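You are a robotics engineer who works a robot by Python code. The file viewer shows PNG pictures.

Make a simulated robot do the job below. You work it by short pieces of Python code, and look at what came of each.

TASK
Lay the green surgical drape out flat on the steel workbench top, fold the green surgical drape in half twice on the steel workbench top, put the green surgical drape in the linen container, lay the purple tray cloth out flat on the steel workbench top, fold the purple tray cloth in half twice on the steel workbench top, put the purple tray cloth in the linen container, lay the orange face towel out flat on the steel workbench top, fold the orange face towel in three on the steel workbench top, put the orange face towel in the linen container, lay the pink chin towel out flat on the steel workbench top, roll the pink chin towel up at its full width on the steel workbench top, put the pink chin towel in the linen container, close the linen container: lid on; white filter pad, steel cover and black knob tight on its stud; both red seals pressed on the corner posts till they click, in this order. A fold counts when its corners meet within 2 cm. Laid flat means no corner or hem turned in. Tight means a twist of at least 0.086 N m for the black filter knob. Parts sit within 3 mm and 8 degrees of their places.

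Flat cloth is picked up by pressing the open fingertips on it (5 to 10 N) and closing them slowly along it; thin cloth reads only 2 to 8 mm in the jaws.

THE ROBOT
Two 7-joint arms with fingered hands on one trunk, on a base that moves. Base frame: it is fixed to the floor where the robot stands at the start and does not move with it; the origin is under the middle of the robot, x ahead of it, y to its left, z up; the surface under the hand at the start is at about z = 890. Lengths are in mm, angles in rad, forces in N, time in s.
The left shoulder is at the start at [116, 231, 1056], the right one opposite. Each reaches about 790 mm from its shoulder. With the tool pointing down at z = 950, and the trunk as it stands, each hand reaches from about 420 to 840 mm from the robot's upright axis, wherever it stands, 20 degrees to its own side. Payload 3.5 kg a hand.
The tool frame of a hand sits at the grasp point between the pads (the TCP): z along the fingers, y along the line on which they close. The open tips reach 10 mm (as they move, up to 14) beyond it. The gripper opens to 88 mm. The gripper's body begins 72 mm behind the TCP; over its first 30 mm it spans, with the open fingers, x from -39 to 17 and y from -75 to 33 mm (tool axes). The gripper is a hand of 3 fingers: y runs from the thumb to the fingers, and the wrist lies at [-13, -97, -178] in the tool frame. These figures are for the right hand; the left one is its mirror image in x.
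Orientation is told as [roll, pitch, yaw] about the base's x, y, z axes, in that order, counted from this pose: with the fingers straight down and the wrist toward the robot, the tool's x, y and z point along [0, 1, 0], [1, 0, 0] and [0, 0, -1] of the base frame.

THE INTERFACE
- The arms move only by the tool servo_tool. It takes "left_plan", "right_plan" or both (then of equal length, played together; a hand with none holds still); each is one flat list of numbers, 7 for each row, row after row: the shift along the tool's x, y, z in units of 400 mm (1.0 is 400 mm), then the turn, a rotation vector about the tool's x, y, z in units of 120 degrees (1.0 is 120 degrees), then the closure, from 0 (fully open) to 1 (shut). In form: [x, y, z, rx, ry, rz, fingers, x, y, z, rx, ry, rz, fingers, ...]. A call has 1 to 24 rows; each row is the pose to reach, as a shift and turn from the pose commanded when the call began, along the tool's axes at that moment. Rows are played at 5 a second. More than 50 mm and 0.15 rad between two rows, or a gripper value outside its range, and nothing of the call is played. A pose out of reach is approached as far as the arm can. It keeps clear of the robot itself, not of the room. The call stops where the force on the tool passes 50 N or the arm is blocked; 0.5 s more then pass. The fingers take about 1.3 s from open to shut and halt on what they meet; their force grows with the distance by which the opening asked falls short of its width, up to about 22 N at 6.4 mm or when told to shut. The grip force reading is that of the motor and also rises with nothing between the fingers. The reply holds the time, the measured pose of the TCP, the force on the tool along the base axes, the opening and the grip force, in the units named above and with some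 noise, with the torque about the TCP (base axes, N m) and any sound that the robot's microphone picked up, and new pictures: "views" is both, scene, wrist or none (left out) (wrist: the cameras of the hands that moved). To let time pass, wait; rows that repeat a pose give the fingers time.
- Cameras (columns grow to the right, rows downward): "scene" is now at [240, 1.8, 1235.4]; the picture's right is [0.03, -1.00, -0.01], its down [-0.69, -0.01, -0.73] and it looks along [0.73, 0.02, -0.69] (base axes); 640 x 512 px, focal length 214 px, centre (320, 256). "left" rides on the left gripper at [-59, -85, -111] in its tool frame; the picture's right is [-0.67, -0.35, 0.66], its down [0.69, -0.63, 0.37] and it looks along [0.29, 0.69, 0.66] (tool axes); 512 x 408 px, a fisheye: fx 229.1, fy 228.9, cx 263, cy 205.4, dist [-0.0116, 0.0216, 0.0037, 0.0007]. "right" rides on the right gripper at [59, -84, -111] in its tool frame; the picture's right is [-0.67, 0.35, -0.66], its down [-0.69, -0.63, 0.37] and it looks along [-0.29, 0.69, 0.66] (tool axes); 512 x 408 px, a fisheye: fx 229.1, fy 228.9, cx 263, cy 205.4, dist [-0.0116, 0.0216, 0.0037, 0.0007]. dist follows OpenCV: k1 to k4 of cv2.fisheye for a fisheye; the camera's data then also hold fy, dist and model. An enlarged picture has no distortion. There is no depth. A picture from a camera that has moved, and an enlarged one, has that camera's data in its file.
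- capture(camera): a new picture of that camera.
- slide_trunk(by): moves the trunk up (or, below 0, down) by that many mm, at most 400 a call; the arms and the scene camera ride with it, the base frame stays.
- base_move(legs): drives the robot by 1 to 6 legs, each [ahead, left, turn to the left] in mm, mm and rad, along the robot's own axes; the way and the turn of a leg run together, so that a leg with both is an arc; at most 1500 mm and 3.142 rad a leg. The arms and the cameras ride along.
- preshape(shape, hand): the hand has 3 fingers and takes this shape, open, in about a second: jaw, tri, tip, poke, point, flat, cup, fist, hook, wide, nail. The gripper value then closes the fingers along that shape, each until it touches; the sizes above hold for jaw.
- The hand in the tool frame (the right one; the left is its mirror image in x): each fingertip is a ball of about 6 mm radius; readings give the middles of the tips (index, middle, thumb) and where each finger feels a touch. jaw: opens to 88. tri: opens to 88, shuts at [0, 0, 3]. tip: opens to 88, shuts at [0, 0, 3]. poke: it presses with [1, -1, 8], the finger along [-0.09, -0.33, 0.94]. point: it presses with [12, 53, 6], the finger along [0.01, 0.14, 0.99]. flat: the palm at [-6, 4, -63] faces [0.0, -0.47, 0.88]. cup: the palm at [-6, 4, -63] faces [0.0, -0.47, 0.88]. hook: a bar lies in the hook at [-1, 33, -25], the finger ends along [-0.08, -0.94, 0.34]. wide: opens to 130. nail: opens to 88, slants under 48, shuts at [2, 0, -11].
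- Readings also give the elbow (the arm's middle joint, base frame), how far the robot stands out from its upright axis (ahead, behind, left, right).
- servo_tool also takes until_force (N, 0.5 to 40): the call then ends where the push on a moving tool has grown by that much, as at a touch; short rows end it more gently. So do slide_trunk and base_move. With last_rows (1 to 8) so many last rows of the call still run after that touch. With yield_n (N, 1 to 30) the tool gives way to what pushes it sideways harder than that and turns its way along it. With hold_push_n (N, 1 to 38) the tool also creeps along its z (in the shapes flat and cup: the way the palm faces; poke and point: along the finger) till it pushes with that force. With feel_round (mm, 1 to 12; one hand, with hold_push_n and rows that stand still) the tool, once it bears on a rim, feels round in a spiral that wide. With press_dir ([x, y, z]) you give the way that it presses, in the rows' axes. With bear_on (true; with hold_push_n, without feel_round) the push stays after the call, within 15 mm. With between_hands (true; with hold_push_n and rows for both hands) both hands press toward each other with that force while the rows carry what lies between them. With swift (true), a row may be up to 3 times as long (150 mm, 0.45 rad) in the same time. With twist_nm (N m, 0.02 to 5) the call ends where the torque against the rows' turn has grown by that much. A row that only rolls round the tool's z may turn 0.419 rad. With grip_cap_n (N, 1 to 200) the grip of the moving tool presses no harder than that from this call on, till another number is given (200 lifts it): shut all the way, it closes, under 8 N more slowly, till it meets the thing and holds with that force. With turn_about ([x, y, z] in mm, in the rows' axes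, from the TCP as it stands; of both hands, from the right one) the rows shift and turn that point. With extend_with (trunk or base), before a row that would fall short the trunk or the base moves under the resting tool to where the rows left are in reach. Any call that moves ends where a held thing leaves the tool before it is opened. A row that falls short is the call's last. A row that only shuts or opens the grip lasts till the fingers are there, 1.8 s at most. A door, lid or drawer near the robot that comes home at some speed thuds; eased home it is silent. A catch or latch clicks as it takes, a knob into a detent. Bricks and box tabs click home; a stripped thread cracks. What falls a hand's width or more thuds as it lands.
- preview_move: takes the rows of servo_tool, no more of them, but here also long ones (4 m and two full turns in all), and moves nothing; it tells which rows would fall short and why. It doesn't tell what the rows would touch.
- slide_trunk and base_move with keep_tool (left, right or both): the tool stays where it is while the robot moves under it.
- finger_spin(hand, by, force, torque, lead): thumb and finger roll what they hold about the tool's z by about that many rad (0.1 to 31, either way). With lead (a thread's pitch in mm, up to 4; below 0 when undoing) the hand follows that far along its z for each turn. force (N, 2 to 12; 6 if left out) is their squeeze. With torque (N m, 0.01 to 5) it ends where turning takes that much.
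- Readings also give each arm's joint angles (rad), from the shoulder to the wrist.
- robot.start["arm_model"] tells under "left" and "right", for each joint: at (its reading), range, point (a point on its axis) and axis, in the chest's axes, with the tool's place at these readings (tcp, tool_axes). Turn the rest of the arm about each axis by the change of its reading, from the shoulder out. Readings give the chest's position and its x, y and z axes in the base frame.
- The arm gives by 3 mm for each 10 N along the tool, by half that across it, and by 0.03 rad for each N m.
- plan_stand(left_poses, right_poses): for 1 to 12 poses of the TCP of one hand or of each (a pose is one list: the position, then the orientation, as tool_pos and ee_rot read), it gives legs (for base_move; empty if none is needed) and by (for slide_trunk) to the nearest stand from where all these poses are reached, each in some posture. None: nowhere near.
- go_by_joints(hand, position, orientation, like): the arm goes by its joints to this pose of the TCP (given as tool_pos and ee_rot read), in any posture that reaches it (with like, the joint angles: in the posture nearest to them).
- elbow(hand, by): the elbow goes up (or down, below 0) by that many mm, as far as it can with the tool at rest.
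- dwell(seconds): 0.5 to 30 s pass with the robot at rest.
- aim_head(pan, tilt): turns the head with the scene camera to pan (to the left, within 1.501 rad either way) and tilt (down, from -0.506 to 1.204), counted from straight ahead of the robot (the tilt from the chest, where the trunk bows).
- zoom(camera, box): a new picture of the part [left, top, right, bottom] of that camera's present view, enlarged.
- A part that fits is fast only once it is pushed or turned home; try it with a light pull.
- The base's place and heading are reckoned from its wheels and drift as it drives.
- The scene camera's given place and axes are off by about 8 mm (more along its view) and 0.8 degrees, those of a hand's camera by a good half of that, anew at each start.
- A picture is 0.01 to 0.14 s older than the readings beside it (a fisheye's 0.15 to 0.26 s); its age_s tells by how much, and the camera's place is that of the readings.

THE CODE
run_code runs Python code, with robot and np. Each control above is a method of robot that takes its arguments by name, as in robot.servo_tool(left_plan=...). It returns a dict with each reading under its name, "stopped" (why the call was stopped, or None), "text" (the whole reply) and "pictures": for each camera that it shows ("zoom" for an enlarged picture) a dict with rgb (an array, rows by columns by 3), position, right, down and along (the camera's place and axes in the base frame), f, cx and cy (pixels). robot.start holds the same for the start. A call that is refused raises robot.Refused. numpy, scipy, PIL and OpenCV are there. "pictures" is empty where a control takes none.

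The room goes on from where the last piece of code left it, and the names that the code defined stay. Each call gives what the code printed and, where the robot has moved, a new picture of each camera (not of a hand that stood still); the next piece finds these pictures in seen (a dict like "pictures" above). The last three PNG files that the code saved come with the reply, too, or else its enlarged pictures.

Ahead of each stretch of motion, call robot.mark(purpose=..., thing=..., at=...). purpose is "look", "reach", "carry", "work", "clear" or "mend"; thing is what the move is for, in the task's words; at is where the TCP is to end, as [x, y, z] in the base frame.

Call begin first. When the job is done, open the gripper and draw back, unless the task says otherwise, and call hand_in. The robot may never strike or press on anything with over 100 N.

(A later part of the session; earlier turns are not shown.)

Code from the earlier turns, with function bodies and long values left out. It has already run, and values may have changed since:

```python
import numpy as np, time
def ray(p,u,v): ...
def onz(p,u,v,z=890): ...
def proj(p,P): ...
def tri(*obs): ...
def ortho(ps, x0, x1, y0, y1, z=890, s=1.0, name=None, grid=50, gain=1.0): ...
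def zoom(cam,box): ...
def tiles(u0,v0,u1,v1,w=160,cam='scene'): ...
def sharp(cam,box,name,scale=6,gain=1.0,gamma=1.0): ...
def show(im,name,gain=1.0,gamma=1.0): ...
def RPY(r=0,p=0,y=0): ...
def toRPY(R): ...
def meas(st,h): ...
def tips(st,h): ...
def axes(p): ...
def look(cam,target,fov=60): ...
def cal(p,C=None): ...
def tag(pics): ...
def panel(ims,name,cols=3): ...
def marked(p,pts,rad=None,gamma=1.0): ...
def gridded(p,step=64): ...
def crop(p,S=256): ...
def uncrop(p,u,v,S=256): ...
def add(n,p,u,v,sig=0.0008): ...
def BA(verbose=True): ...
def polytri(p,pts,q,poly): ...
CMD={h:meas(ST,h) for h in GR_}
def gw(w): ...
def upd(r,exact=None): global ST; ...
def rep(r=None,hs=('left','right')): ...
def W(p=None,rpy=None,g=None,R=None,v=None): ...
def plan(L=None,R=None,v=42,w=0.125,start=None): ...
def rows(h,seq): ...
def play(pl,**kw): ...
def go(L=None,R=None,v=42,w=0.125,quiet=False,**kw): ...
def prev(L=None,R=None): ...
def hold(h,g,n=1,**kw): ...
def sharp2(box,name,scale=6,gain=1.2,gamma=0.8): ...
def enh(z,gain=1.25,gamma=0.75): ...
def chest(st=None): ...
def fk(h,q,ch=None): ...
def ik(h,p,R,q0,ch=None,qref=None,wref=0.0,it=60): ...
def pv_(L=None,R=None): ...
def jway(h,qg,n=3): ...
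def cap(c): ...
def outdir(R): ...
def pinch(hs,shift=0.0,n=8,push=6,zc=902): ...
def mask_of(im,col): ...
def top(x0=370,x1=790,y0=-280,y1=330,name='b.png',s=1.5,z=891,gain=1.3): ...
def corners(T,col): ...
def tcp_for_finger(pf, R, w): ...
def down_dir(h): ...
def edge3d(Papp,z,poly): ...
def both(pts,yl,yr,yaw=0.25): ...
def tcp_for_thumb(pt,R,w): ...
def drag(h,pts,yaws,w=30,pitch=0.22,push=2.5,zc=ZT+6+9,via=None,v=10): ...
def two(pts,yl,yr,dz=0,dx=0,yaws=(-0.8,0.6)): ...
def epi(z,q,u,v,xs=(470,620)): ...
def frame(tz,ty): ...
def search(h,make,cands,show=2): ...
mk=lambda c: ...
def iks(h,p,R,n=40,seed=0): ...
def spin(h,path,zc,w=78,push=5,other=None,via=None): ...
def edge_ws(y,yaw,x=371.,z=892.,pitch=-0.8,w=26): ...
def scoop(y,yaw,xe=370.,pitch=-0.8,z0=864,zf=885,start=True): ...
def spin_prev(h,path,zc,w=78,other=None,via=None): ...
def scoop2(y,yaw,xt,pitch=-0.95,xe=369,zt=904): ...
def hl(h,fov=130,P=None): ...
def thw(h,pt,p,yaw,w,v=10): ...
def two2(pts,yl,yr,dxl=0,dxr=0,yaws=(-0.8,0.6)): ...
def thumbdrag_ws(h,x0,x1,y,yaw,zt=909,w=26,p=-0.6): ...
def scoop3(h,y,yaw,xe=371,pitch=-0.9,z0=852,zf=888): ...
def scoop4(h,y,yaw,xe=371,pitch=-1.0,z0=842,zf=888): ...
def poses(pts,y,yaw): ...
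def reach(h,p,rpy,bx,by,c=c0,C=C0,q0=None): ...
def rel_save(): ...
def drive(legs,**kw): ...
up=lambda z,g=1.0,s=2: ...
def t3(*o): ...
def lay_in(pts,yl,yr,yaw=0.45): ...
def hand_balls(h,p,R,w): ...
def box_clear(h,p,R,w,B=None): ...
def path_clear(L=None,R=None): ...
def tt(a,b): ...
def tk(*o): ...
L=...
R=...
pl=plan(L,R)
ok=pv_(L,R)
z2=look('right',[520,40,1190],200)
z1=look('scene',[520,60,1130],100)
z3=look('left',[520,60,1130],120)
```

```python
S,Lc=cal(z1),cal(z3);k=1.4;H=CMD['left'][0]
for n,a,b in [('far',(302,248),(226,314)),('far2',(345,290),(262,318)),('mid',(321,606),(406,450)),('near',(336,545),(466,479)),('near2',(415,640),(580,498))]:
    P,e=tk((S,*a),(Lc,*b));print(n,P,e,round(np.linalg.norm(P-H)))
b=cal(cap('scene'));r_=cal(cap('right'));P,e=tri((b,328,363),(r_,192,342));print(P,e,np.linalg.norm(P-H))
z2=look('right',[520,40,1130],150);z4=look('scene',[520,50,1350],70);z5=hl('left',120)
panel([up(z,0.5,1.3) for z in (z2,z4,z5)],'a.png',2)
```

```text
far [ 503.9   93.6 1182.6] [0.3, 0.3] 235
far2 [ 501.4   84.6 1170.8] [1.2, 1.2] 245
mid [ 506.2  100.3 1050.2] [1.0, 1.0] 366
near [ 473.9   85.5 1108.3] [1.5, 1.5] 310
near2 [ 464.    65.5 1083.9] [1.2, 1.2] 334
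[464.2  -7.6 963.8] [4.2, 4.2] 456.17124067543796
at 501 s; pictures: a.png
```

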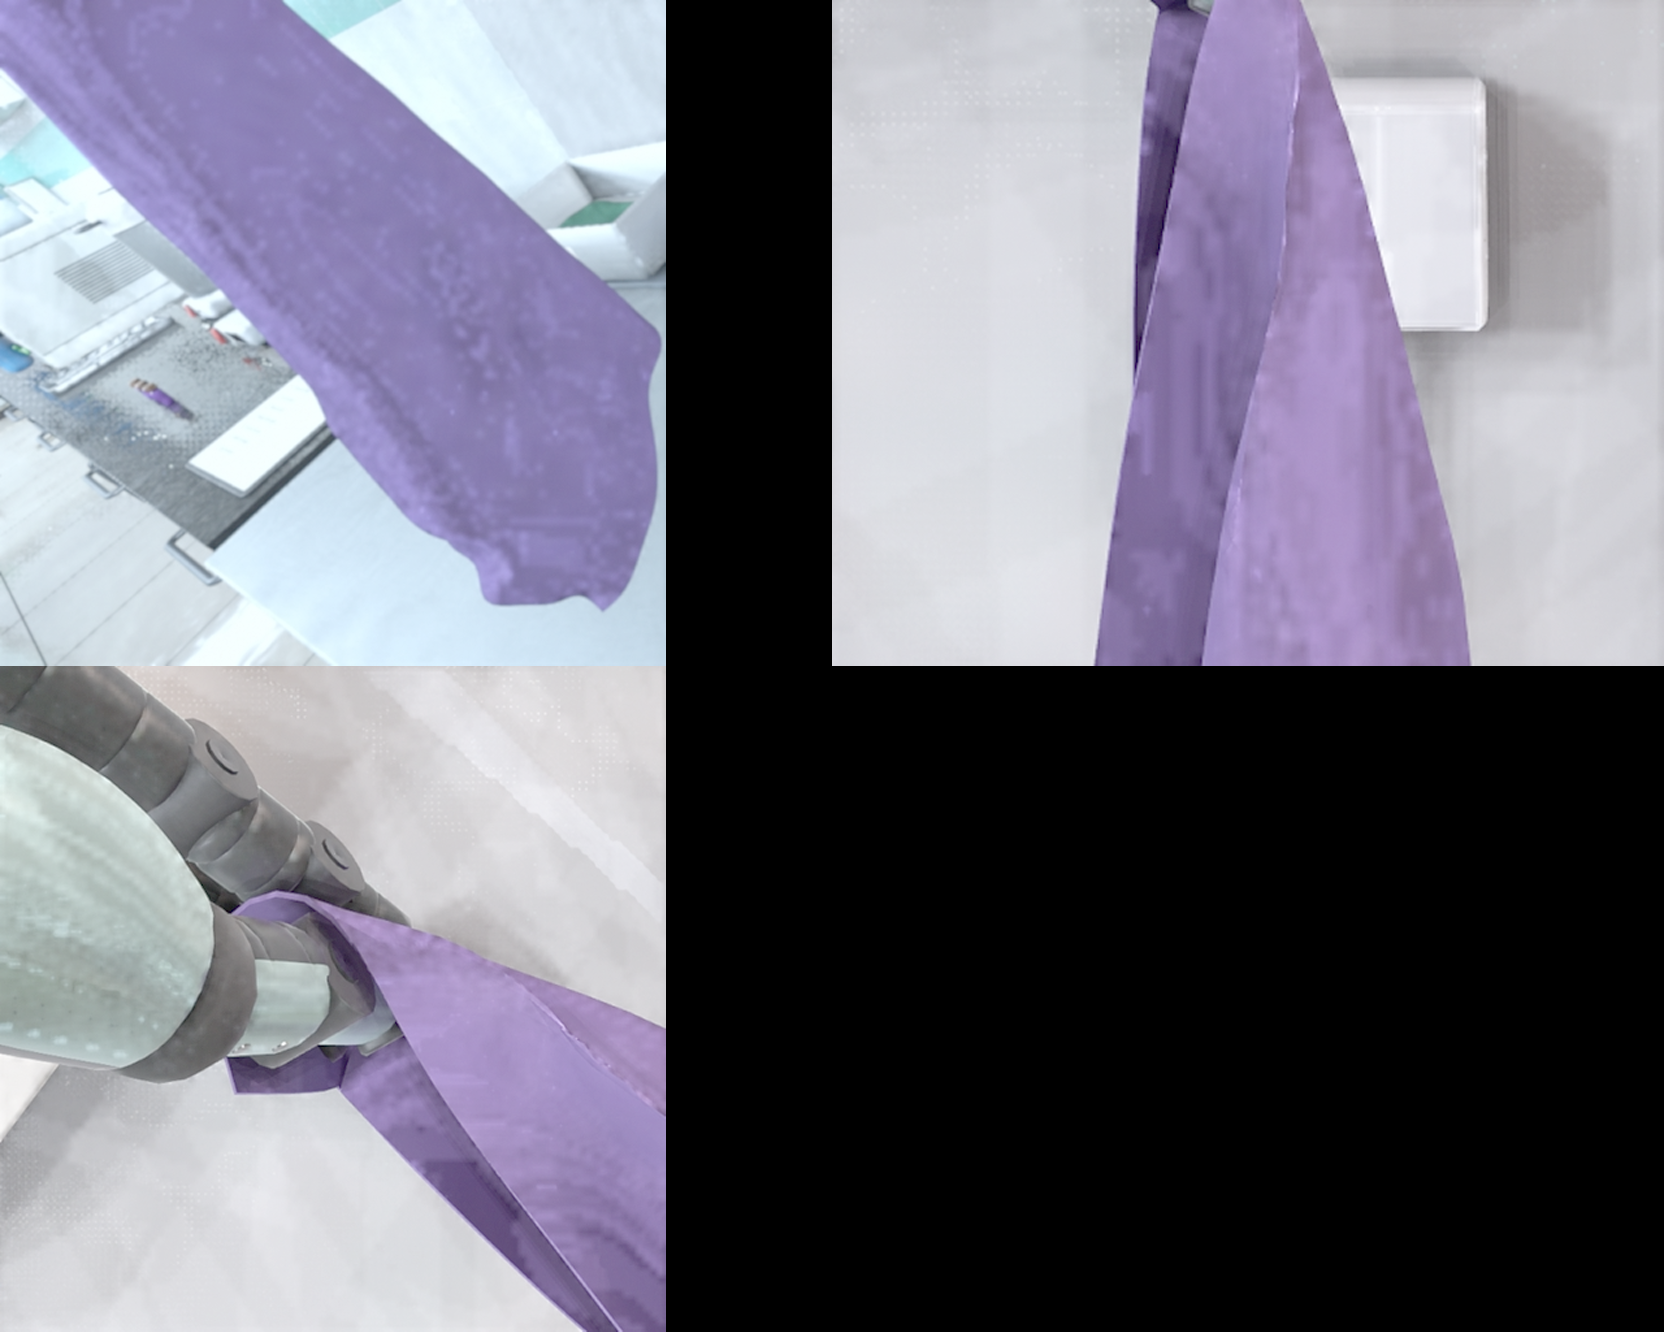

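```python
for P,rpy in [([540,0,1440],[-0.2,-0.5,0.7]),([530,20,1440],[-0.2,-0.5,0.7]),([520,30,1430],[-0.3,-0.5,0.7])]:
    L=[W(P,rpy)];R=[W([440,-110,1110],[1.35,0,-0.7]),W([410,P[1]-10,1095],[1.5,0,-1.3],g=gw(34))]
    s=iks('left',np.array(P,float),RPY(*rpy),n=12);ok=pv_(L+[W()],R);print(P,rpy,ok,[(round(m,2),q.round(2).tolist()) for m,q in s[:1]])
    if ok[0]: break
s=iks('right',np.array([505,0,1095.]),RPY(1.5,0,-1.3),n=12);print([(round(m,2),q.round(2).tolist()) for m,q in s[:2]])
s=iks('right',np.array([410,0,1095.]),RPY(1.5,0,-1.3),n=12);print([(round(m,2),q.round(2).tolist()) for m,q in s[:2]])
```

```text
[540, 0, 1440] [-0.2, -0.5, 0.7] (True, 15, 'every row is in reach') [(np.float64(0.56), [2.4, 0.44, -1.59, 1.13, 1.96, -2.13, 2.44])]
[(np.float64(0.46), [0.87, 0.19, -1.14, 1.74, 0.18, -2.4, -2.47]), (np.float64(0.39), [1.97, 0.08, -2.17, 1.73, 1.65, -2.33, -1.24])]
[(np.float64(0.35), [0.6, 0.09, -1.16, 1.98, -0.09, -2.51, -2.63]), (np.float64(0.28), [2.18, -0.12, -2.18, 1.96, 2.04, -2.4, -0.86])]
at 501 s; pictures: scene
```

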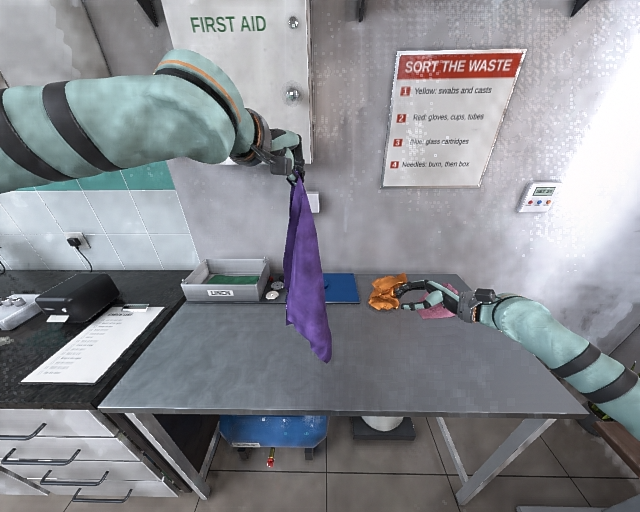

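```python
robot.mark(purpose='reach',thing='purple tray cloth',at=[505,-10,1095])
L=[W([535,20,1425],[-0.1,-0.55,0.25]),W([545,0,1440],[-0.3,-0.5,0.95])];R=[W([460,-160,1120],[1.3,0,-0.35]),W([425,-100,1100],[1.45,0,-0.8],g=gw(34))]
ok=pv_(L,R);print(ok)
if ok[0]:
    go(L,R,w=0.09);upd(robot.dwell(seconds=2))
    z1=look('scene',[510,0,1130],120);z2=look('right',[510,0,1110],170);z3=look('left',[510,0,1110],130)
    panel([up(z,0.5,1.4) for z in (z1,z2,z3)],'a.png',2)
```

```text
(True, 11, 'every row is in reach')
left joints allow a turn about the tool's z of: [2.618, -0.175] | right joints allow a turn about the tool's z of: [0.349, -4.887] | stops so far: 1
left [545.0, -1.4, 1439.0] [-0.302, -0.502, 0.953] F [-0.4, -0.3, -0.3] w 0.0 gf 12.8 elb [237.0, 142.0, 1493.0] q [2.47, 0.32, -1.78, 0.97, 2.13, -2.18, 2.62] 
right [424.6, -100.0, 1100.8] [1.446, 0.005, -0.798] F [0.6, 0.2, -0.2] w 32.4 gf 0.0 elb [20.0, -266.0, 950.0] q [-0.06, 0.13, -0.45, 2.41, -0.14, -1.02, 2.15]
at 507 s; pictures: scene, right, left, a.png
```

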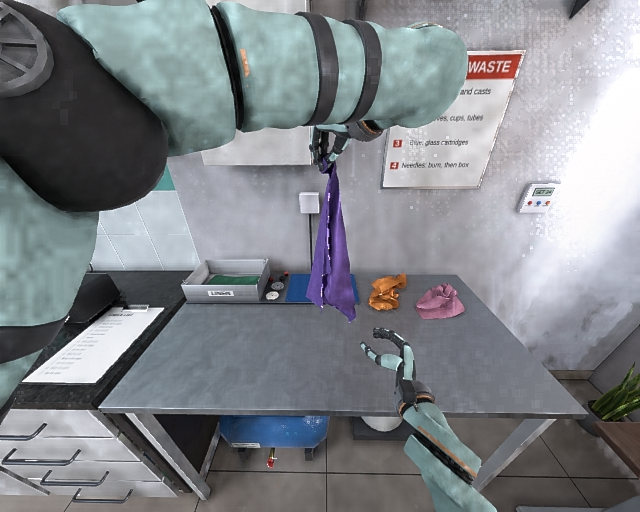

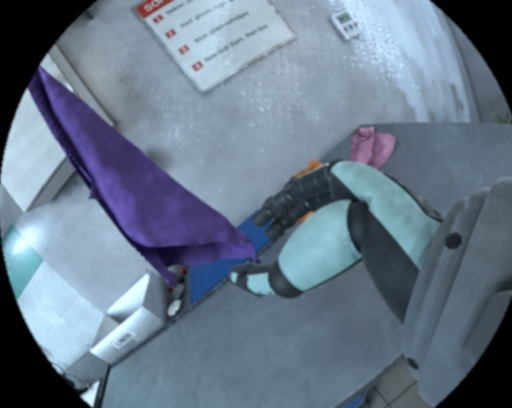

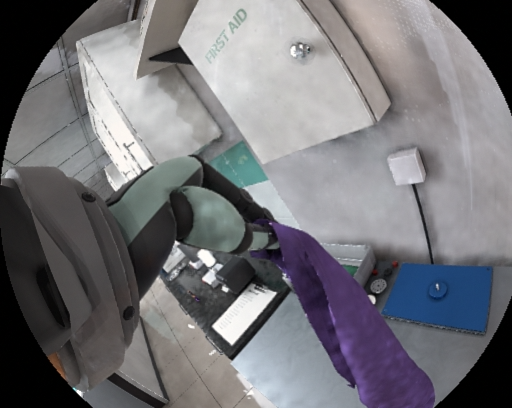

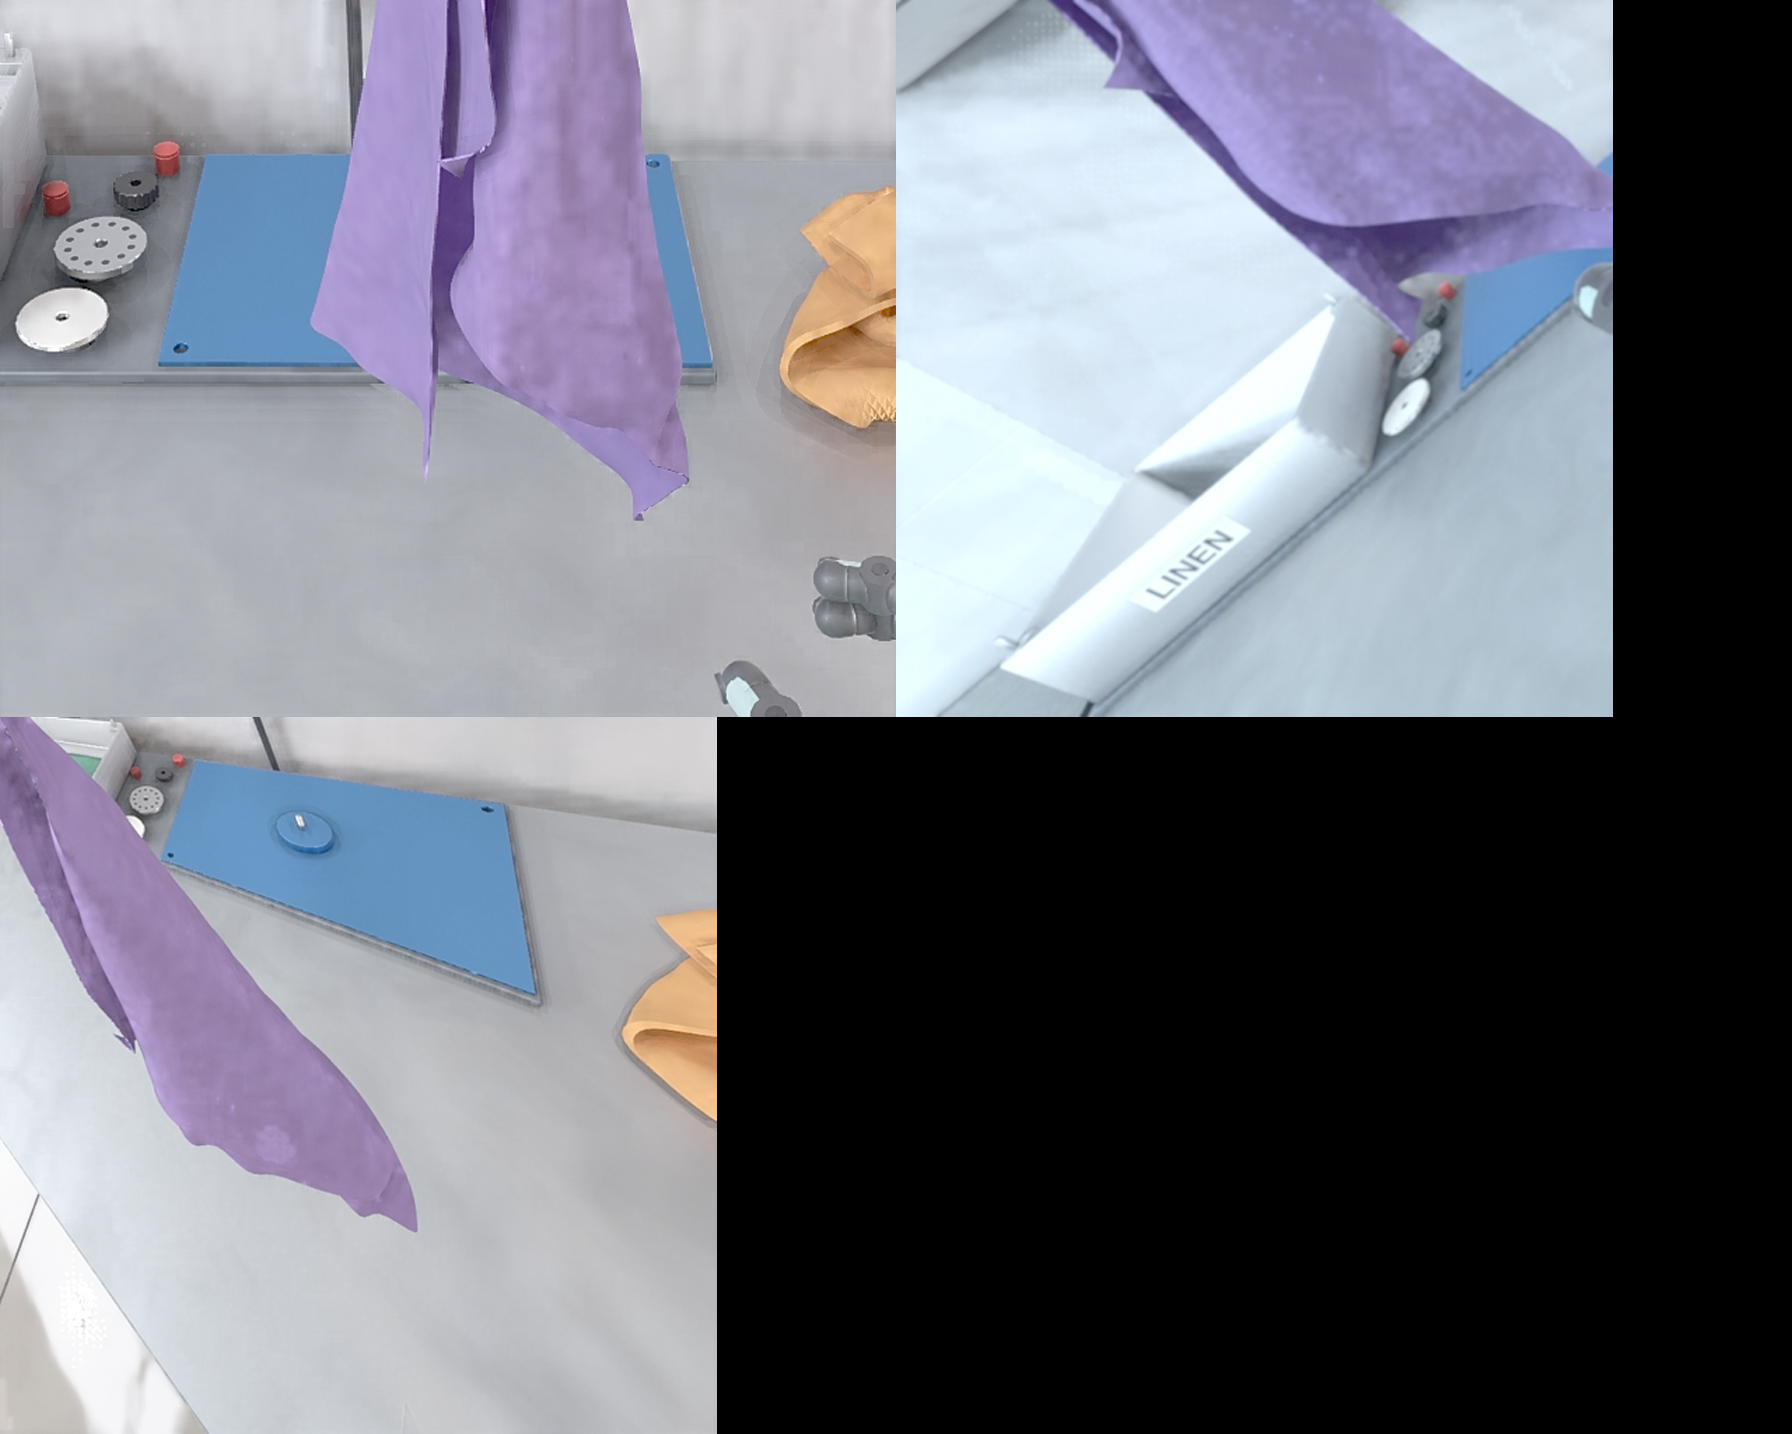

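```python
S,Rc=cal(z1),cal(z2);k=1.4
print('tip',*tk((S,427,480),(Rc,514,345)))
_=polytri(z2,[(u/k,v/k) for u,v in [(490,326),(460,300),(400,250),(330,180)]],z1,[(u/k,v/k) for u,v in [(427,480),(432,430),(433,380),(433,300),(440,200),(445,60)]])
_=polytri(z2,[(u/k,v/k) for u,v in [(520,320),(525,300),(503,285)]],z1,[(u/k,v/k) for u,v in [(427,480),(423,440),(418,405),(400,388),(360,368),(311,325)]])
z4=look('right',[510,10,1095],60);z5=look('scene',[510,10,1095],40);panel([up(z,0.5,1.4) for z in (z4,z5)],'a.png',2)
```

```text
tip [ 508.4    8.4 1079.6] [0.2, 0.2]
(350.0, 232.85714285714286) [ 506.4    7.3 1092.6] [0.1, 0.1]
(328.5714285714286, 214.2857142857143) [ 505.9    6.2 1108.2] [0.1, 0.1]
(285.7142857142857, 178.57142857142858) [ 506.9    5.8 1136. ] [0.0, 0.0]
(235.71428571428572, 128.57142857142858) [ 513.1    4.9 1168.2] [0.0, 0.0]
(371.42857142857144, 228.57142857142858) [ 528.7   10.  1077.7] [0.0, 0.0]
(375.0, 214.2857142857143) [ 549.2   12.1 1075.2] [0.0, 0.0]
(359.28571428571433, 203.57142857142858) [ 537.6   10.  1089.5] [2.7, 2.7]
at 507 s; pictures: a.png
```

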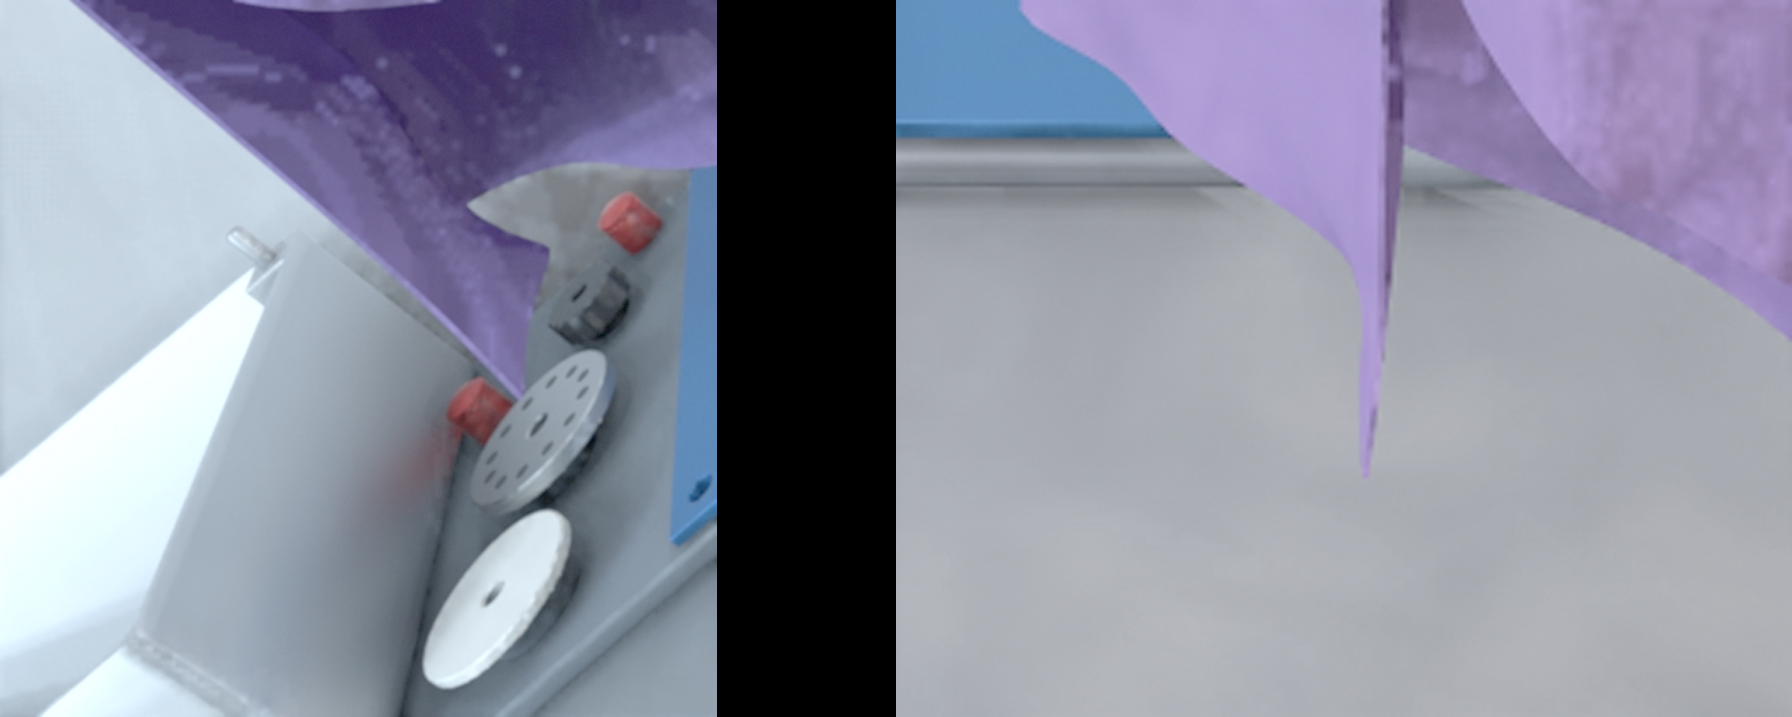

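```python
Pg=np.array([523,8,1097.])
for rpy in [(2.0,0,-1.22),(1.9,0,-1.15),(1.75,0,-1.1)]:
    Rr=RPY(*rpy);R=[W(np.array([470,3,1097-53*np.tan(rpy[0]-1.57)]),R=Rr,g=gw(24)),W(Pg,v=12)]
    ok=pv_(R=R);s=iks('right',Pg,Rr,n=12);print(rpy,ok,[(round(m,2),q.round(2).tolist()) for m,q in s[:1]])
    if ok[0]: break
if ok[0]:
    go(R=R,w=0.1)
    z1=look('scene',Pg,50);z3=hl('right',110)
    panel([up(z,0.5,1.4) for z in (z1,z3)],'a.png',2)
```

```text
(2.0, 0, -1.22) (False, 12, 'right hand would fall short: row 4, 5, 6, 7, 8, 9, 10, 11, 12 (row 4: joint 7 at its end (1 is at the shoulder); short by 8.0 mm and 0.052 rad; another posture of the arm reaches the last pose; with extend_with the robot looks for') [(np.float64(0.54), [1.0, 0.2, -1.4, 1.41, -0.05, -2.32, -1.9])]
(1.9, 0, -1.15) (False, 11, 'right hand would fall short: row 4, 5, 6, 7, 8, 9, 10, 11 (row 4: joint 7 at its end (1 is at the shoulder); short by 7.0 mm and 0.035 rad; another posture of the arm reaches the last pose; with extend_with the robot looks for a p') [(np.float64(0.63), [0.85, 0.23, -1.22, 1.54, -0.35, -2.0, -2.28])]
(1.75, 0, -1.1) (False, 9, 'right hand would fall short: row 4, 5, 6, 7, 8, 9 (row 4: joint 7 at its end (1 is at the shoulder); short by 9.0 mm and 0.07 rad; another posture of the arm reaches the last pose; with extend_with the robot looks for a place from') [(np.float64(0.66), [0.93, 0.31, -1.29, 1.68, -0.1, -2.05, -2.34])]
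at 507 s; pictures: scene
```

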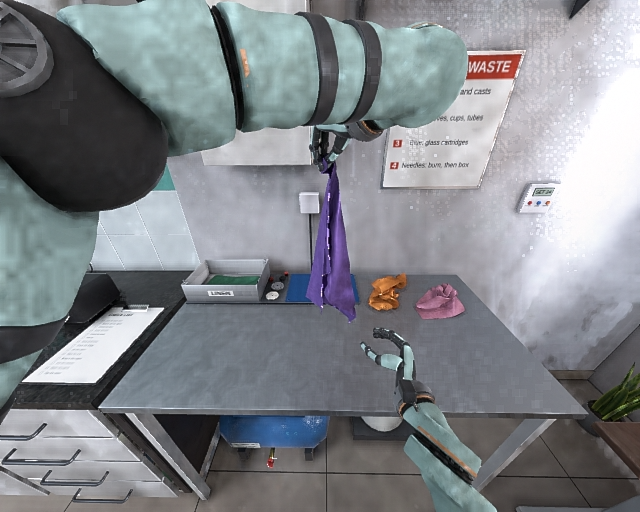

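```python
import itertools
for roll,yaw,pit in itertools.product((1.2,1.45,1.7),(-0.85,-1.05,-1.2),(0,0.35,-0.35)):
    Rr=RPY(roll,pit,yaw);R=[W(Pg-np.array([50,5,0])+[0,0,-50*Rr[2,2]],R=Rr,g=gw(24)),W(Pg,v=12)]
    ok=pv_(R=R);print(roll,yaw,pit,ok[0],ok[2][28:120] if not ok[0] else '')
```

```text
1.2 -0.85 0 True 
1.2 -0.85 0.35 True 
1.2 -0.85 -0.35 True 
1.2 -1.05 0 True 
1.2 -1.05 0.35 True 
1.2 -1.05 -0.35 True 
1.2 -1.2 0 True 
1.2 -1.2 0.35 False  row 6 (row 6: the arm would meet the robot's body; short by 14.0 mm and 0.017 rad; another 
1.2 -1.2 -0.35 True 
1.45 -0.85 0 True 
1.45 -0.85 0.35 True 
1.45 -0.85 -0.35 True 
1.45 -1.05 0 True 
1.45 -1.05 0.35 True 
1.45 -1.05 -0.35 True 
1.45 -1.2 0 True 
1.45 -1.2 0.35 False  row 5, 6, 7, 8, 9, 10 (row 5: the arm would meet the robot's body; short by 10.0 mm and 0.0
1.45 -1.2 -0.35 True 
1.7 -0.85 0 True 
1.7 -0.85 0.35 True 
1.7 -0.85 -0.35 True 
1.7 -1.05 0 False  row 5, 6, 7, 8, 9 (row 5: the arm would meet the robot's body; short by 11.0 mm and 0.0 rad
1.7 -1.05 0.35 False  row 5, 6, 7, 8, 9, 10 (row 5: the arm would meet the robot's body; short by 9.0 mm and 0.07
1.7 -1.05 -0.35 True 
1.7 -1.2 0 False  row 5, 6, 7, 8, 9, 10 (row 5: the arm would meet the robot's body; short by 12.0 mm and 0.0
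1.7 -1.2 0.35 False  row 5, 6, 7, 8, 9, 10, 11 (row 5: the arm would meet the robot's body; short by 11.0 mm and
1.7 -1.2 -0.35 False  row 6, 7, 8, 9, 10 (row 6: the arm would meet the robot's body; short by 9.0 mm and 0.017 r
at 507 s; pictures: scene
```

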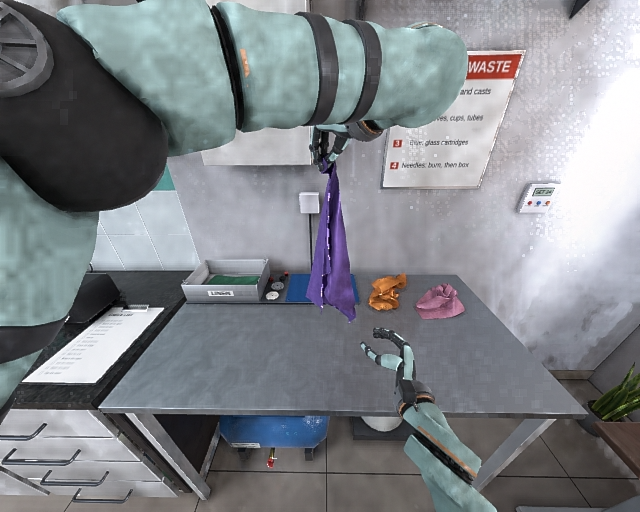

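```python
Pg=np.array([524,8,1097.]);Rr=RPY(1.62,-0.22,-1.05)
R=[W(Pg-[52,7,3],R=Rr,g=gw(28)),W(Pg,v=12)]
ok=pv_(R=R);print(ok)
if ok[0]:
    go(R=R,w=0.1)
    z1=look('scene',Pg,50);z3=hl('right',110)
    panel([up(z,0.5,1.4) for z in (z1,z3)],'a.png',2)
```

```text
(True, 9, 'every row is in reach')
right joints allow a turn about the tool's z of: [0.175, -4.189] | stops so far: 1
right [524.8, 7.8, 1096.8] [1.623, -0.222, -1.047] F [0.8, -0.9, 0.5] w 28.9 gf 0.1 elb [144.0, -210.0, 972.0] q [0.38, -0.01, -0.7, 1.73, -0.99, -1.12, 2.94]
at 510 s; pictures: scene, right, a.png
```

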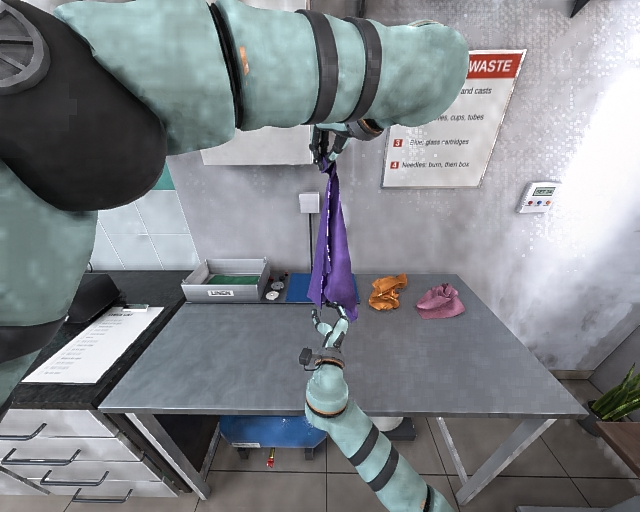

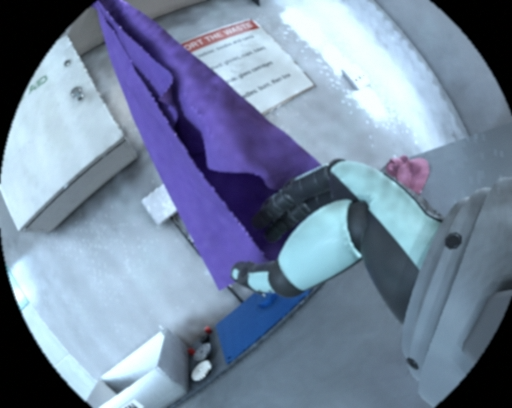

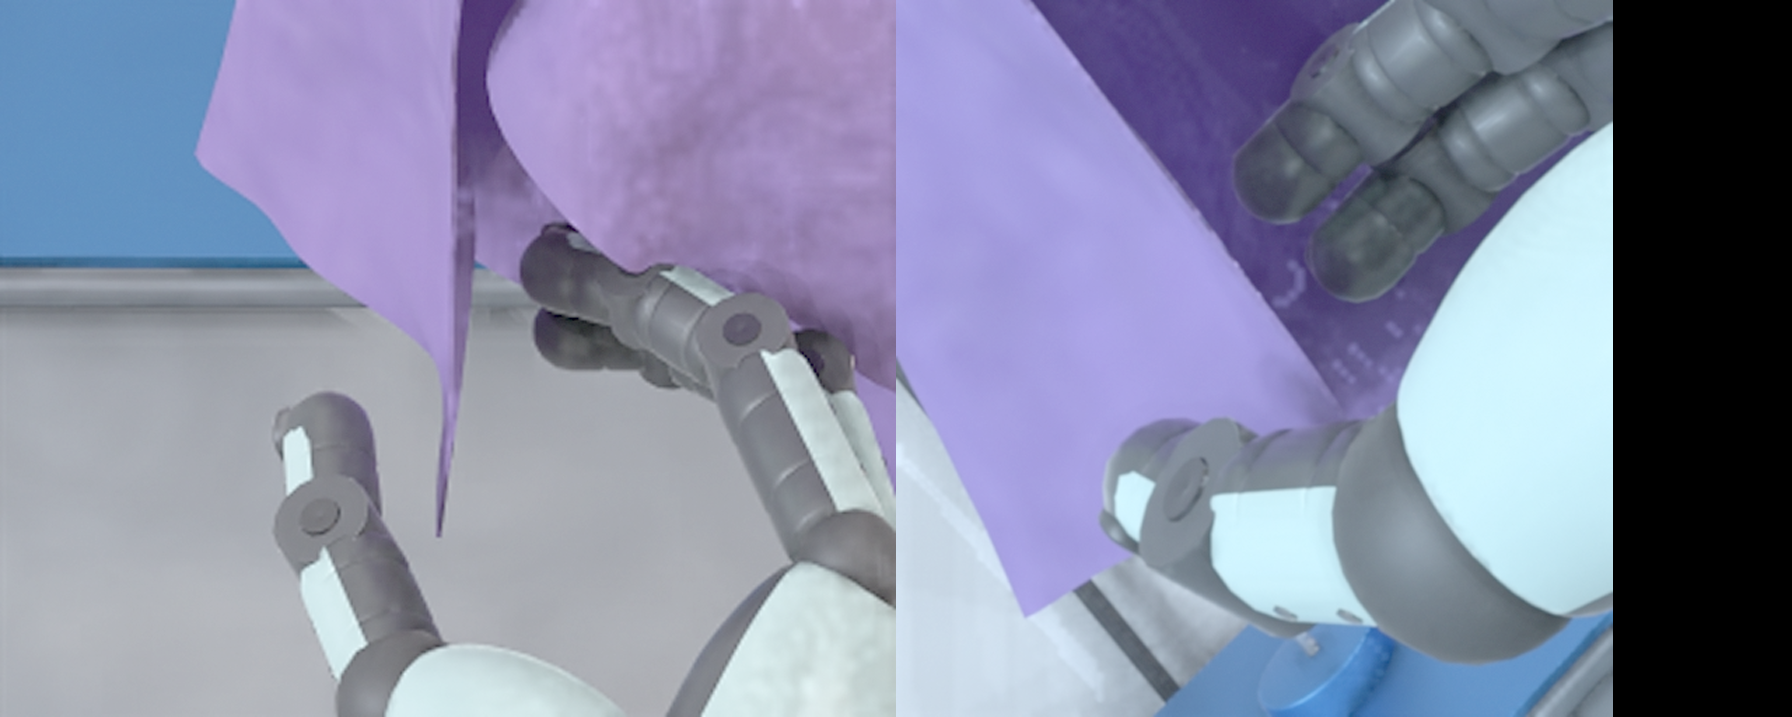

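```python
hold('right',1,3);hold('right',1,2)
RL_h=frame([0.38,-0.86,-0.34],[0,0.35,-0.94]);RL_e=frame([0.08,-0.72,-0.69],[0,0.69,-0.72])
print(toRPY(RL_h).round(2),toRPY(RL_e).round(2))
L1=[W([545,60,1390],[-0.35,-0.1,1.1]),W([550,130,1310],[-0.4,0.5,1.15]),W([565,170,1230],R=RL_h)]
R1=[W([520,-60,1095],[1.3,-0.3,-0.65]),W([535,-135,1135],[0.7,-0.55,-0.1]),W([565,-168,1230],[0.1,-0.75,0.35])]
pl=plan(L1,R1);print([round(np.linalg.norm(a[0]-b[0])) for a,b in zip(pl['left'],pl['right'])])
print(pv_(L1,R1))
L2=[W([655,171,1150],R=RL_h),W([640,171,1105]),W([540,171,1005]),W([445,171,925],R=RL_e),W([425,171,908])]
R2=[W([655,-169,1150]),W([640,-169,1105]),W([540,-169,1005]),W([445,-169,925],[0,-0.72,0.6]),W([425,-169,908])]
print(pv_(L1+L2,R1+R2))
```

```text
right joints allow a turn about the tool's z of: [0.175, -4.189] | stops so far: 1
right [524.9, 7.5, 1097.3] [1.623, -0.222, -1.047] F [0.4, 0.5, -0.4] w 4.0 gf 13.1 elb [144.0, -210.0, 972.0] q [0.38, -0.01, -0.7, 1.73, -0.99, -1.12, 2.94] 
right joints allow a turn about the tool's z of: [0.175, -4.189] | stops so far: 1
right [524.9, 7.5, 1097.3] [1.623, -0.222, -1.047] F [0.0, -0.3, 0.2] w 3.0 gf 13.9 elb [144.0, -210.0, 972.0] q [0.38, -0.01, -0.7, 1.73, -0.99, -1.12, 2.94] 
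[-0.4  1.2  1.6] [-0.1  0.8  1.6]
[338, 329, 323, 320, 318, 316, 316, 316, 317, 318, 320, 322, 326, 330, 334, 337, 338]
(True, 17, 'every row is in reach')
(True, 31, 'every row is in reach')
at 513 s; pictures: scene, right
```

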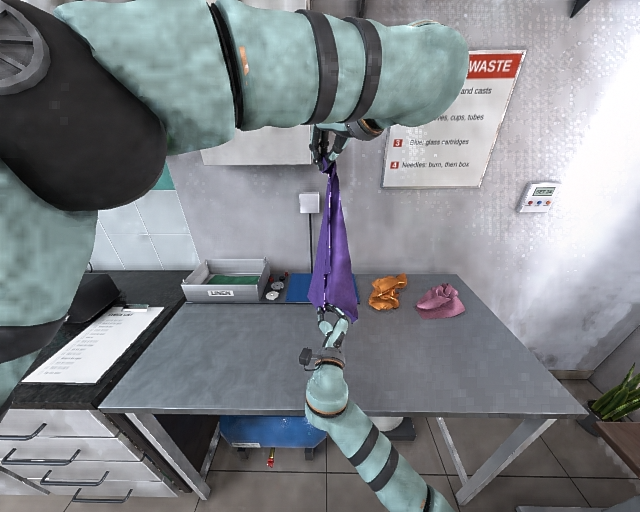

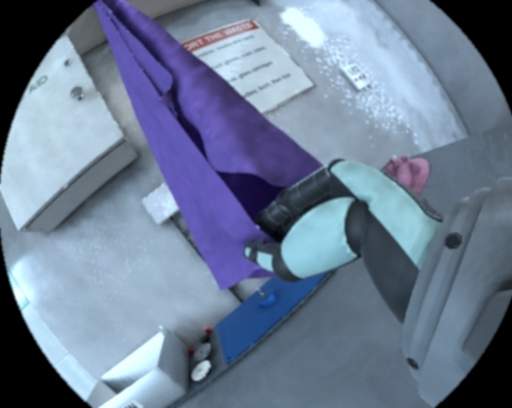

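```python
robot.mark(purpose='work',thing='purple tray cloth',at=[565,0,1240])
L1=[W([545,60,1415],[-0.35,-0.1,1.1]),W([550,130,1345],[-0.4,0.5,1.15]),W([565,170,1240],R=RL_h)]
R1=[W([520,-60,1118],[1.3,-0.3,-0.65]),W([535,-135,1165],[0.7,-0.55,-0.1]),W([565,-168,1240],[0.1,-0.75,0.35])]
ok=pv_(L1,R1);print(ok)
if ok[0]:
    go(L1,R1);upd(robot.dwell(seconds=1))
    z1=sharp2([190,150,460,380],'a.png',scale=4)
    z2=hl('left',150);z3=hl('right',150);z4=look('right',CMD['left'][0],70)
    panel([up(z,0.5,1.1) for z in (z2,z3,z4)],'b.png',3)
```

```text
(True, 17, 'every row is in reach')
left joints allow a turn about the tool's z of: [6.283, -0.349] | right joints allow a turn about the tool's z of: [1.396, -0.349] | stops so far: 1
left [563.9, 172.3, 1239.2] [-0.364, 1.197, 1.599] F [-0.5, -0.8, -0.5] w 0.0 gf 13.4 elb [238.0, 437.0, 1382.0] q [1.82, 1.26, -1.56, 1.57, 2.48, -1.2, 2.82] 
right [564.4, -167.8, 1240.0] [0.102, -0.752, 0.349] F [0.2, 0.8, 0.5] w 2.6 gf 13.4 elb [216.0, -485.0, 1267.0] q [1.14, 1.3, -0.87, 2.05, 0.72, -0.73, 1.39]
at 520 s; pictures: scene, right, left, a.png, b.png
```

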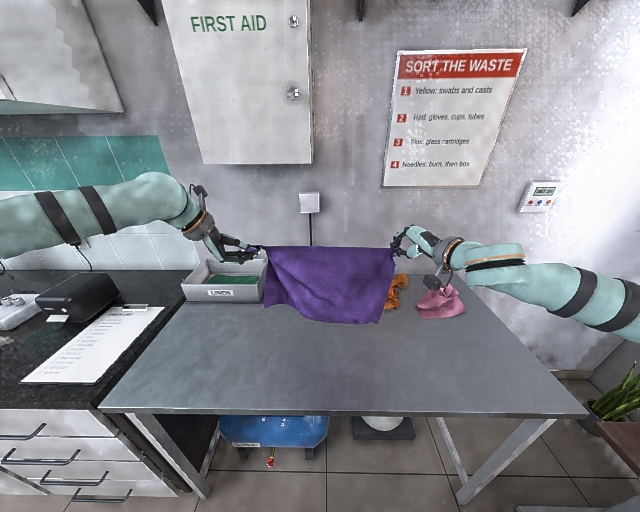

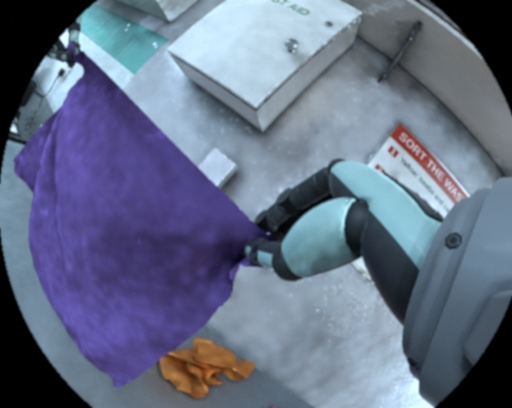

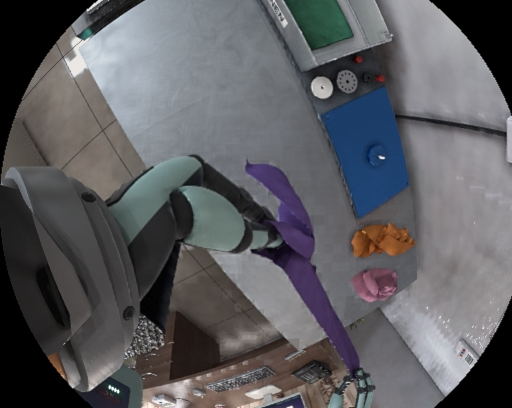

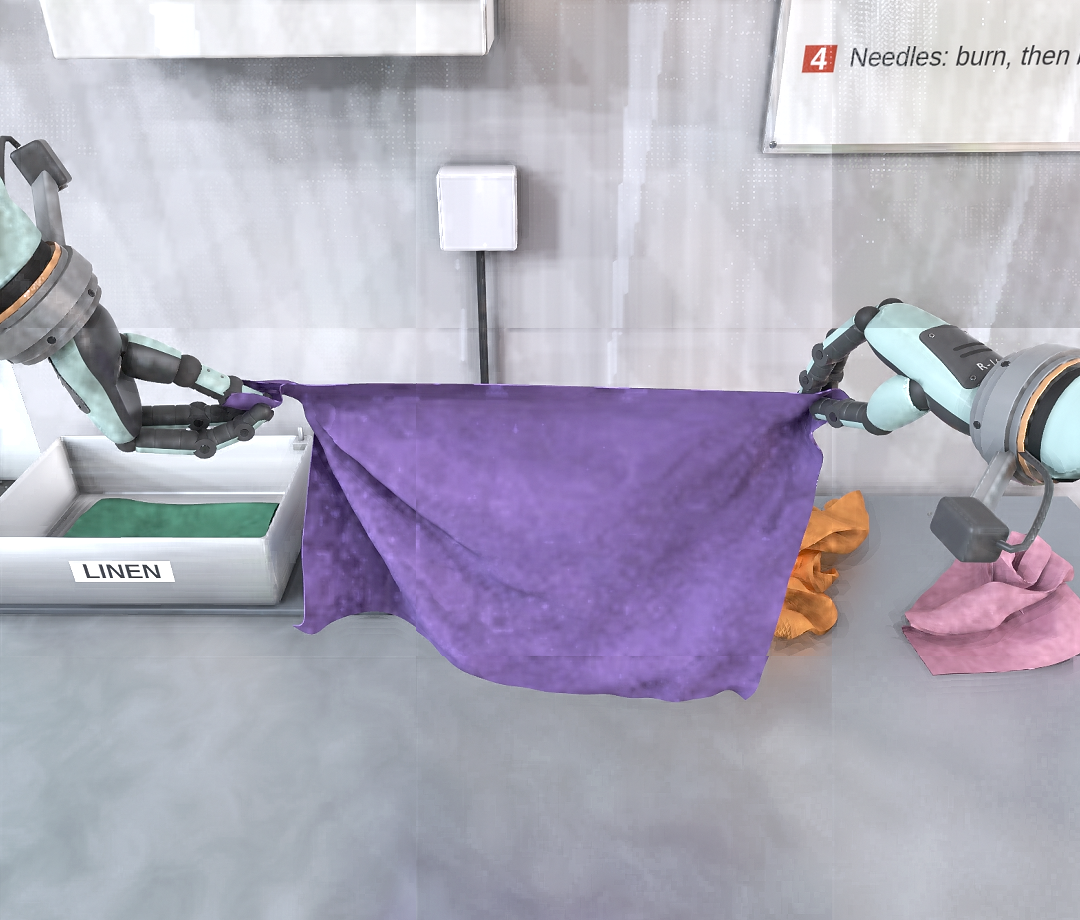

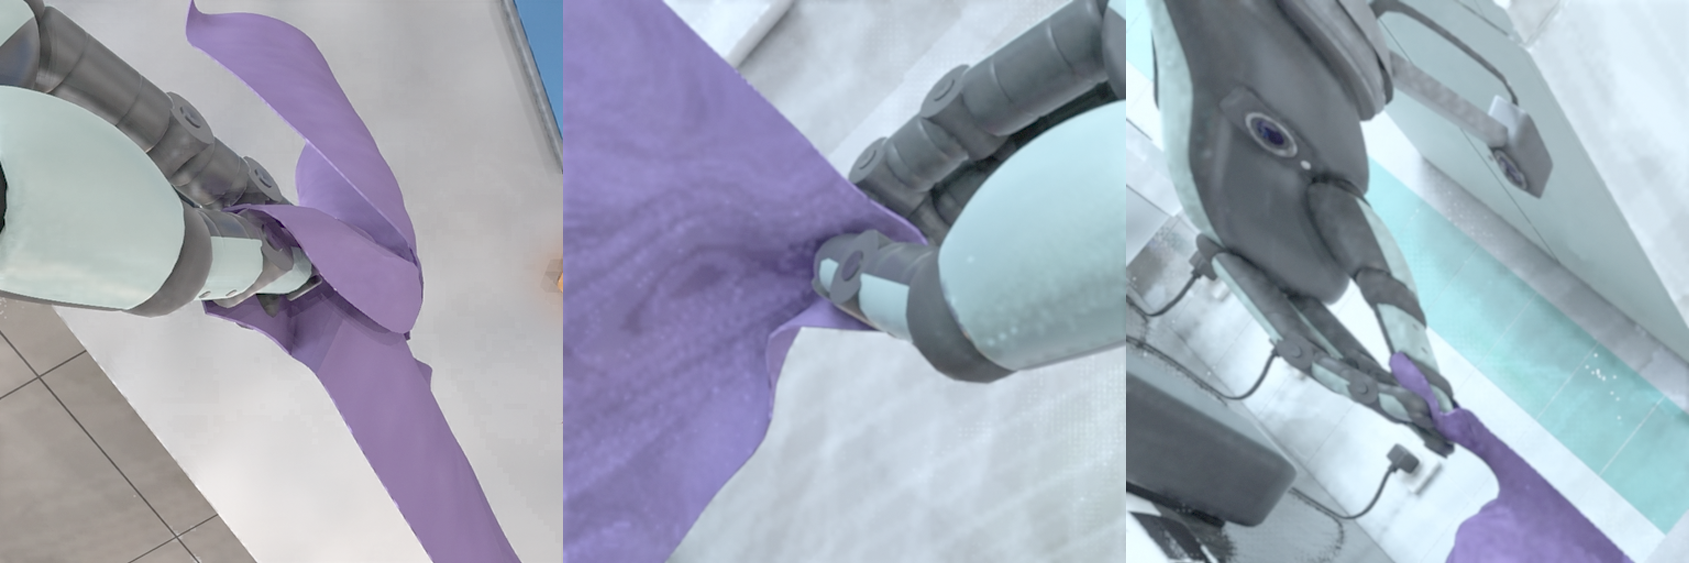

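```python
S=cal(z1);l=cap('left');r_=cap('right');Lc,Rc=cal(l),cal(r_)
print('K3',tri((S,296,627),(Lc,246,160),(Rc,14,163)))
print('K4',tri((S,750,698),(Rc,117,387)))
z2=look('left',[570,100,1050],110);z3=look('right',[560,100,1050],130)
panel([up(z,0.45,1.5) for z in (z2,z3)],'b.png',2)
_=polytri(z1,[(460,670),(520,688),(600,694),(680,700),(425,635)],r_,[(33,192),(29,230),(32,265),(48,305),(75,345),(100,370),(117,387)])
```

```text
K3 (array([ 576.1,  182. , 1051.7]), [5.5, 4.0, 2.9])
K4 (array([ 598. , -165.7,  959.9]), [2.7, 2.7])
(460, 670) [590.7  60.9 993.6] [0.2, 0.2]
(520, 688) [587.6  14.6 977.5] [0.1, 0.1]
(600, 694) [584.6 -47.4 974.7] [0.1, 0.1]
(680, 700) [ 604.  -114.   947.8] [0.1, 0.1]
(425, 635) [ 586.7   84.9 1033.4] [0.2, 0.2]
at 520 s; pictures: b.png
```

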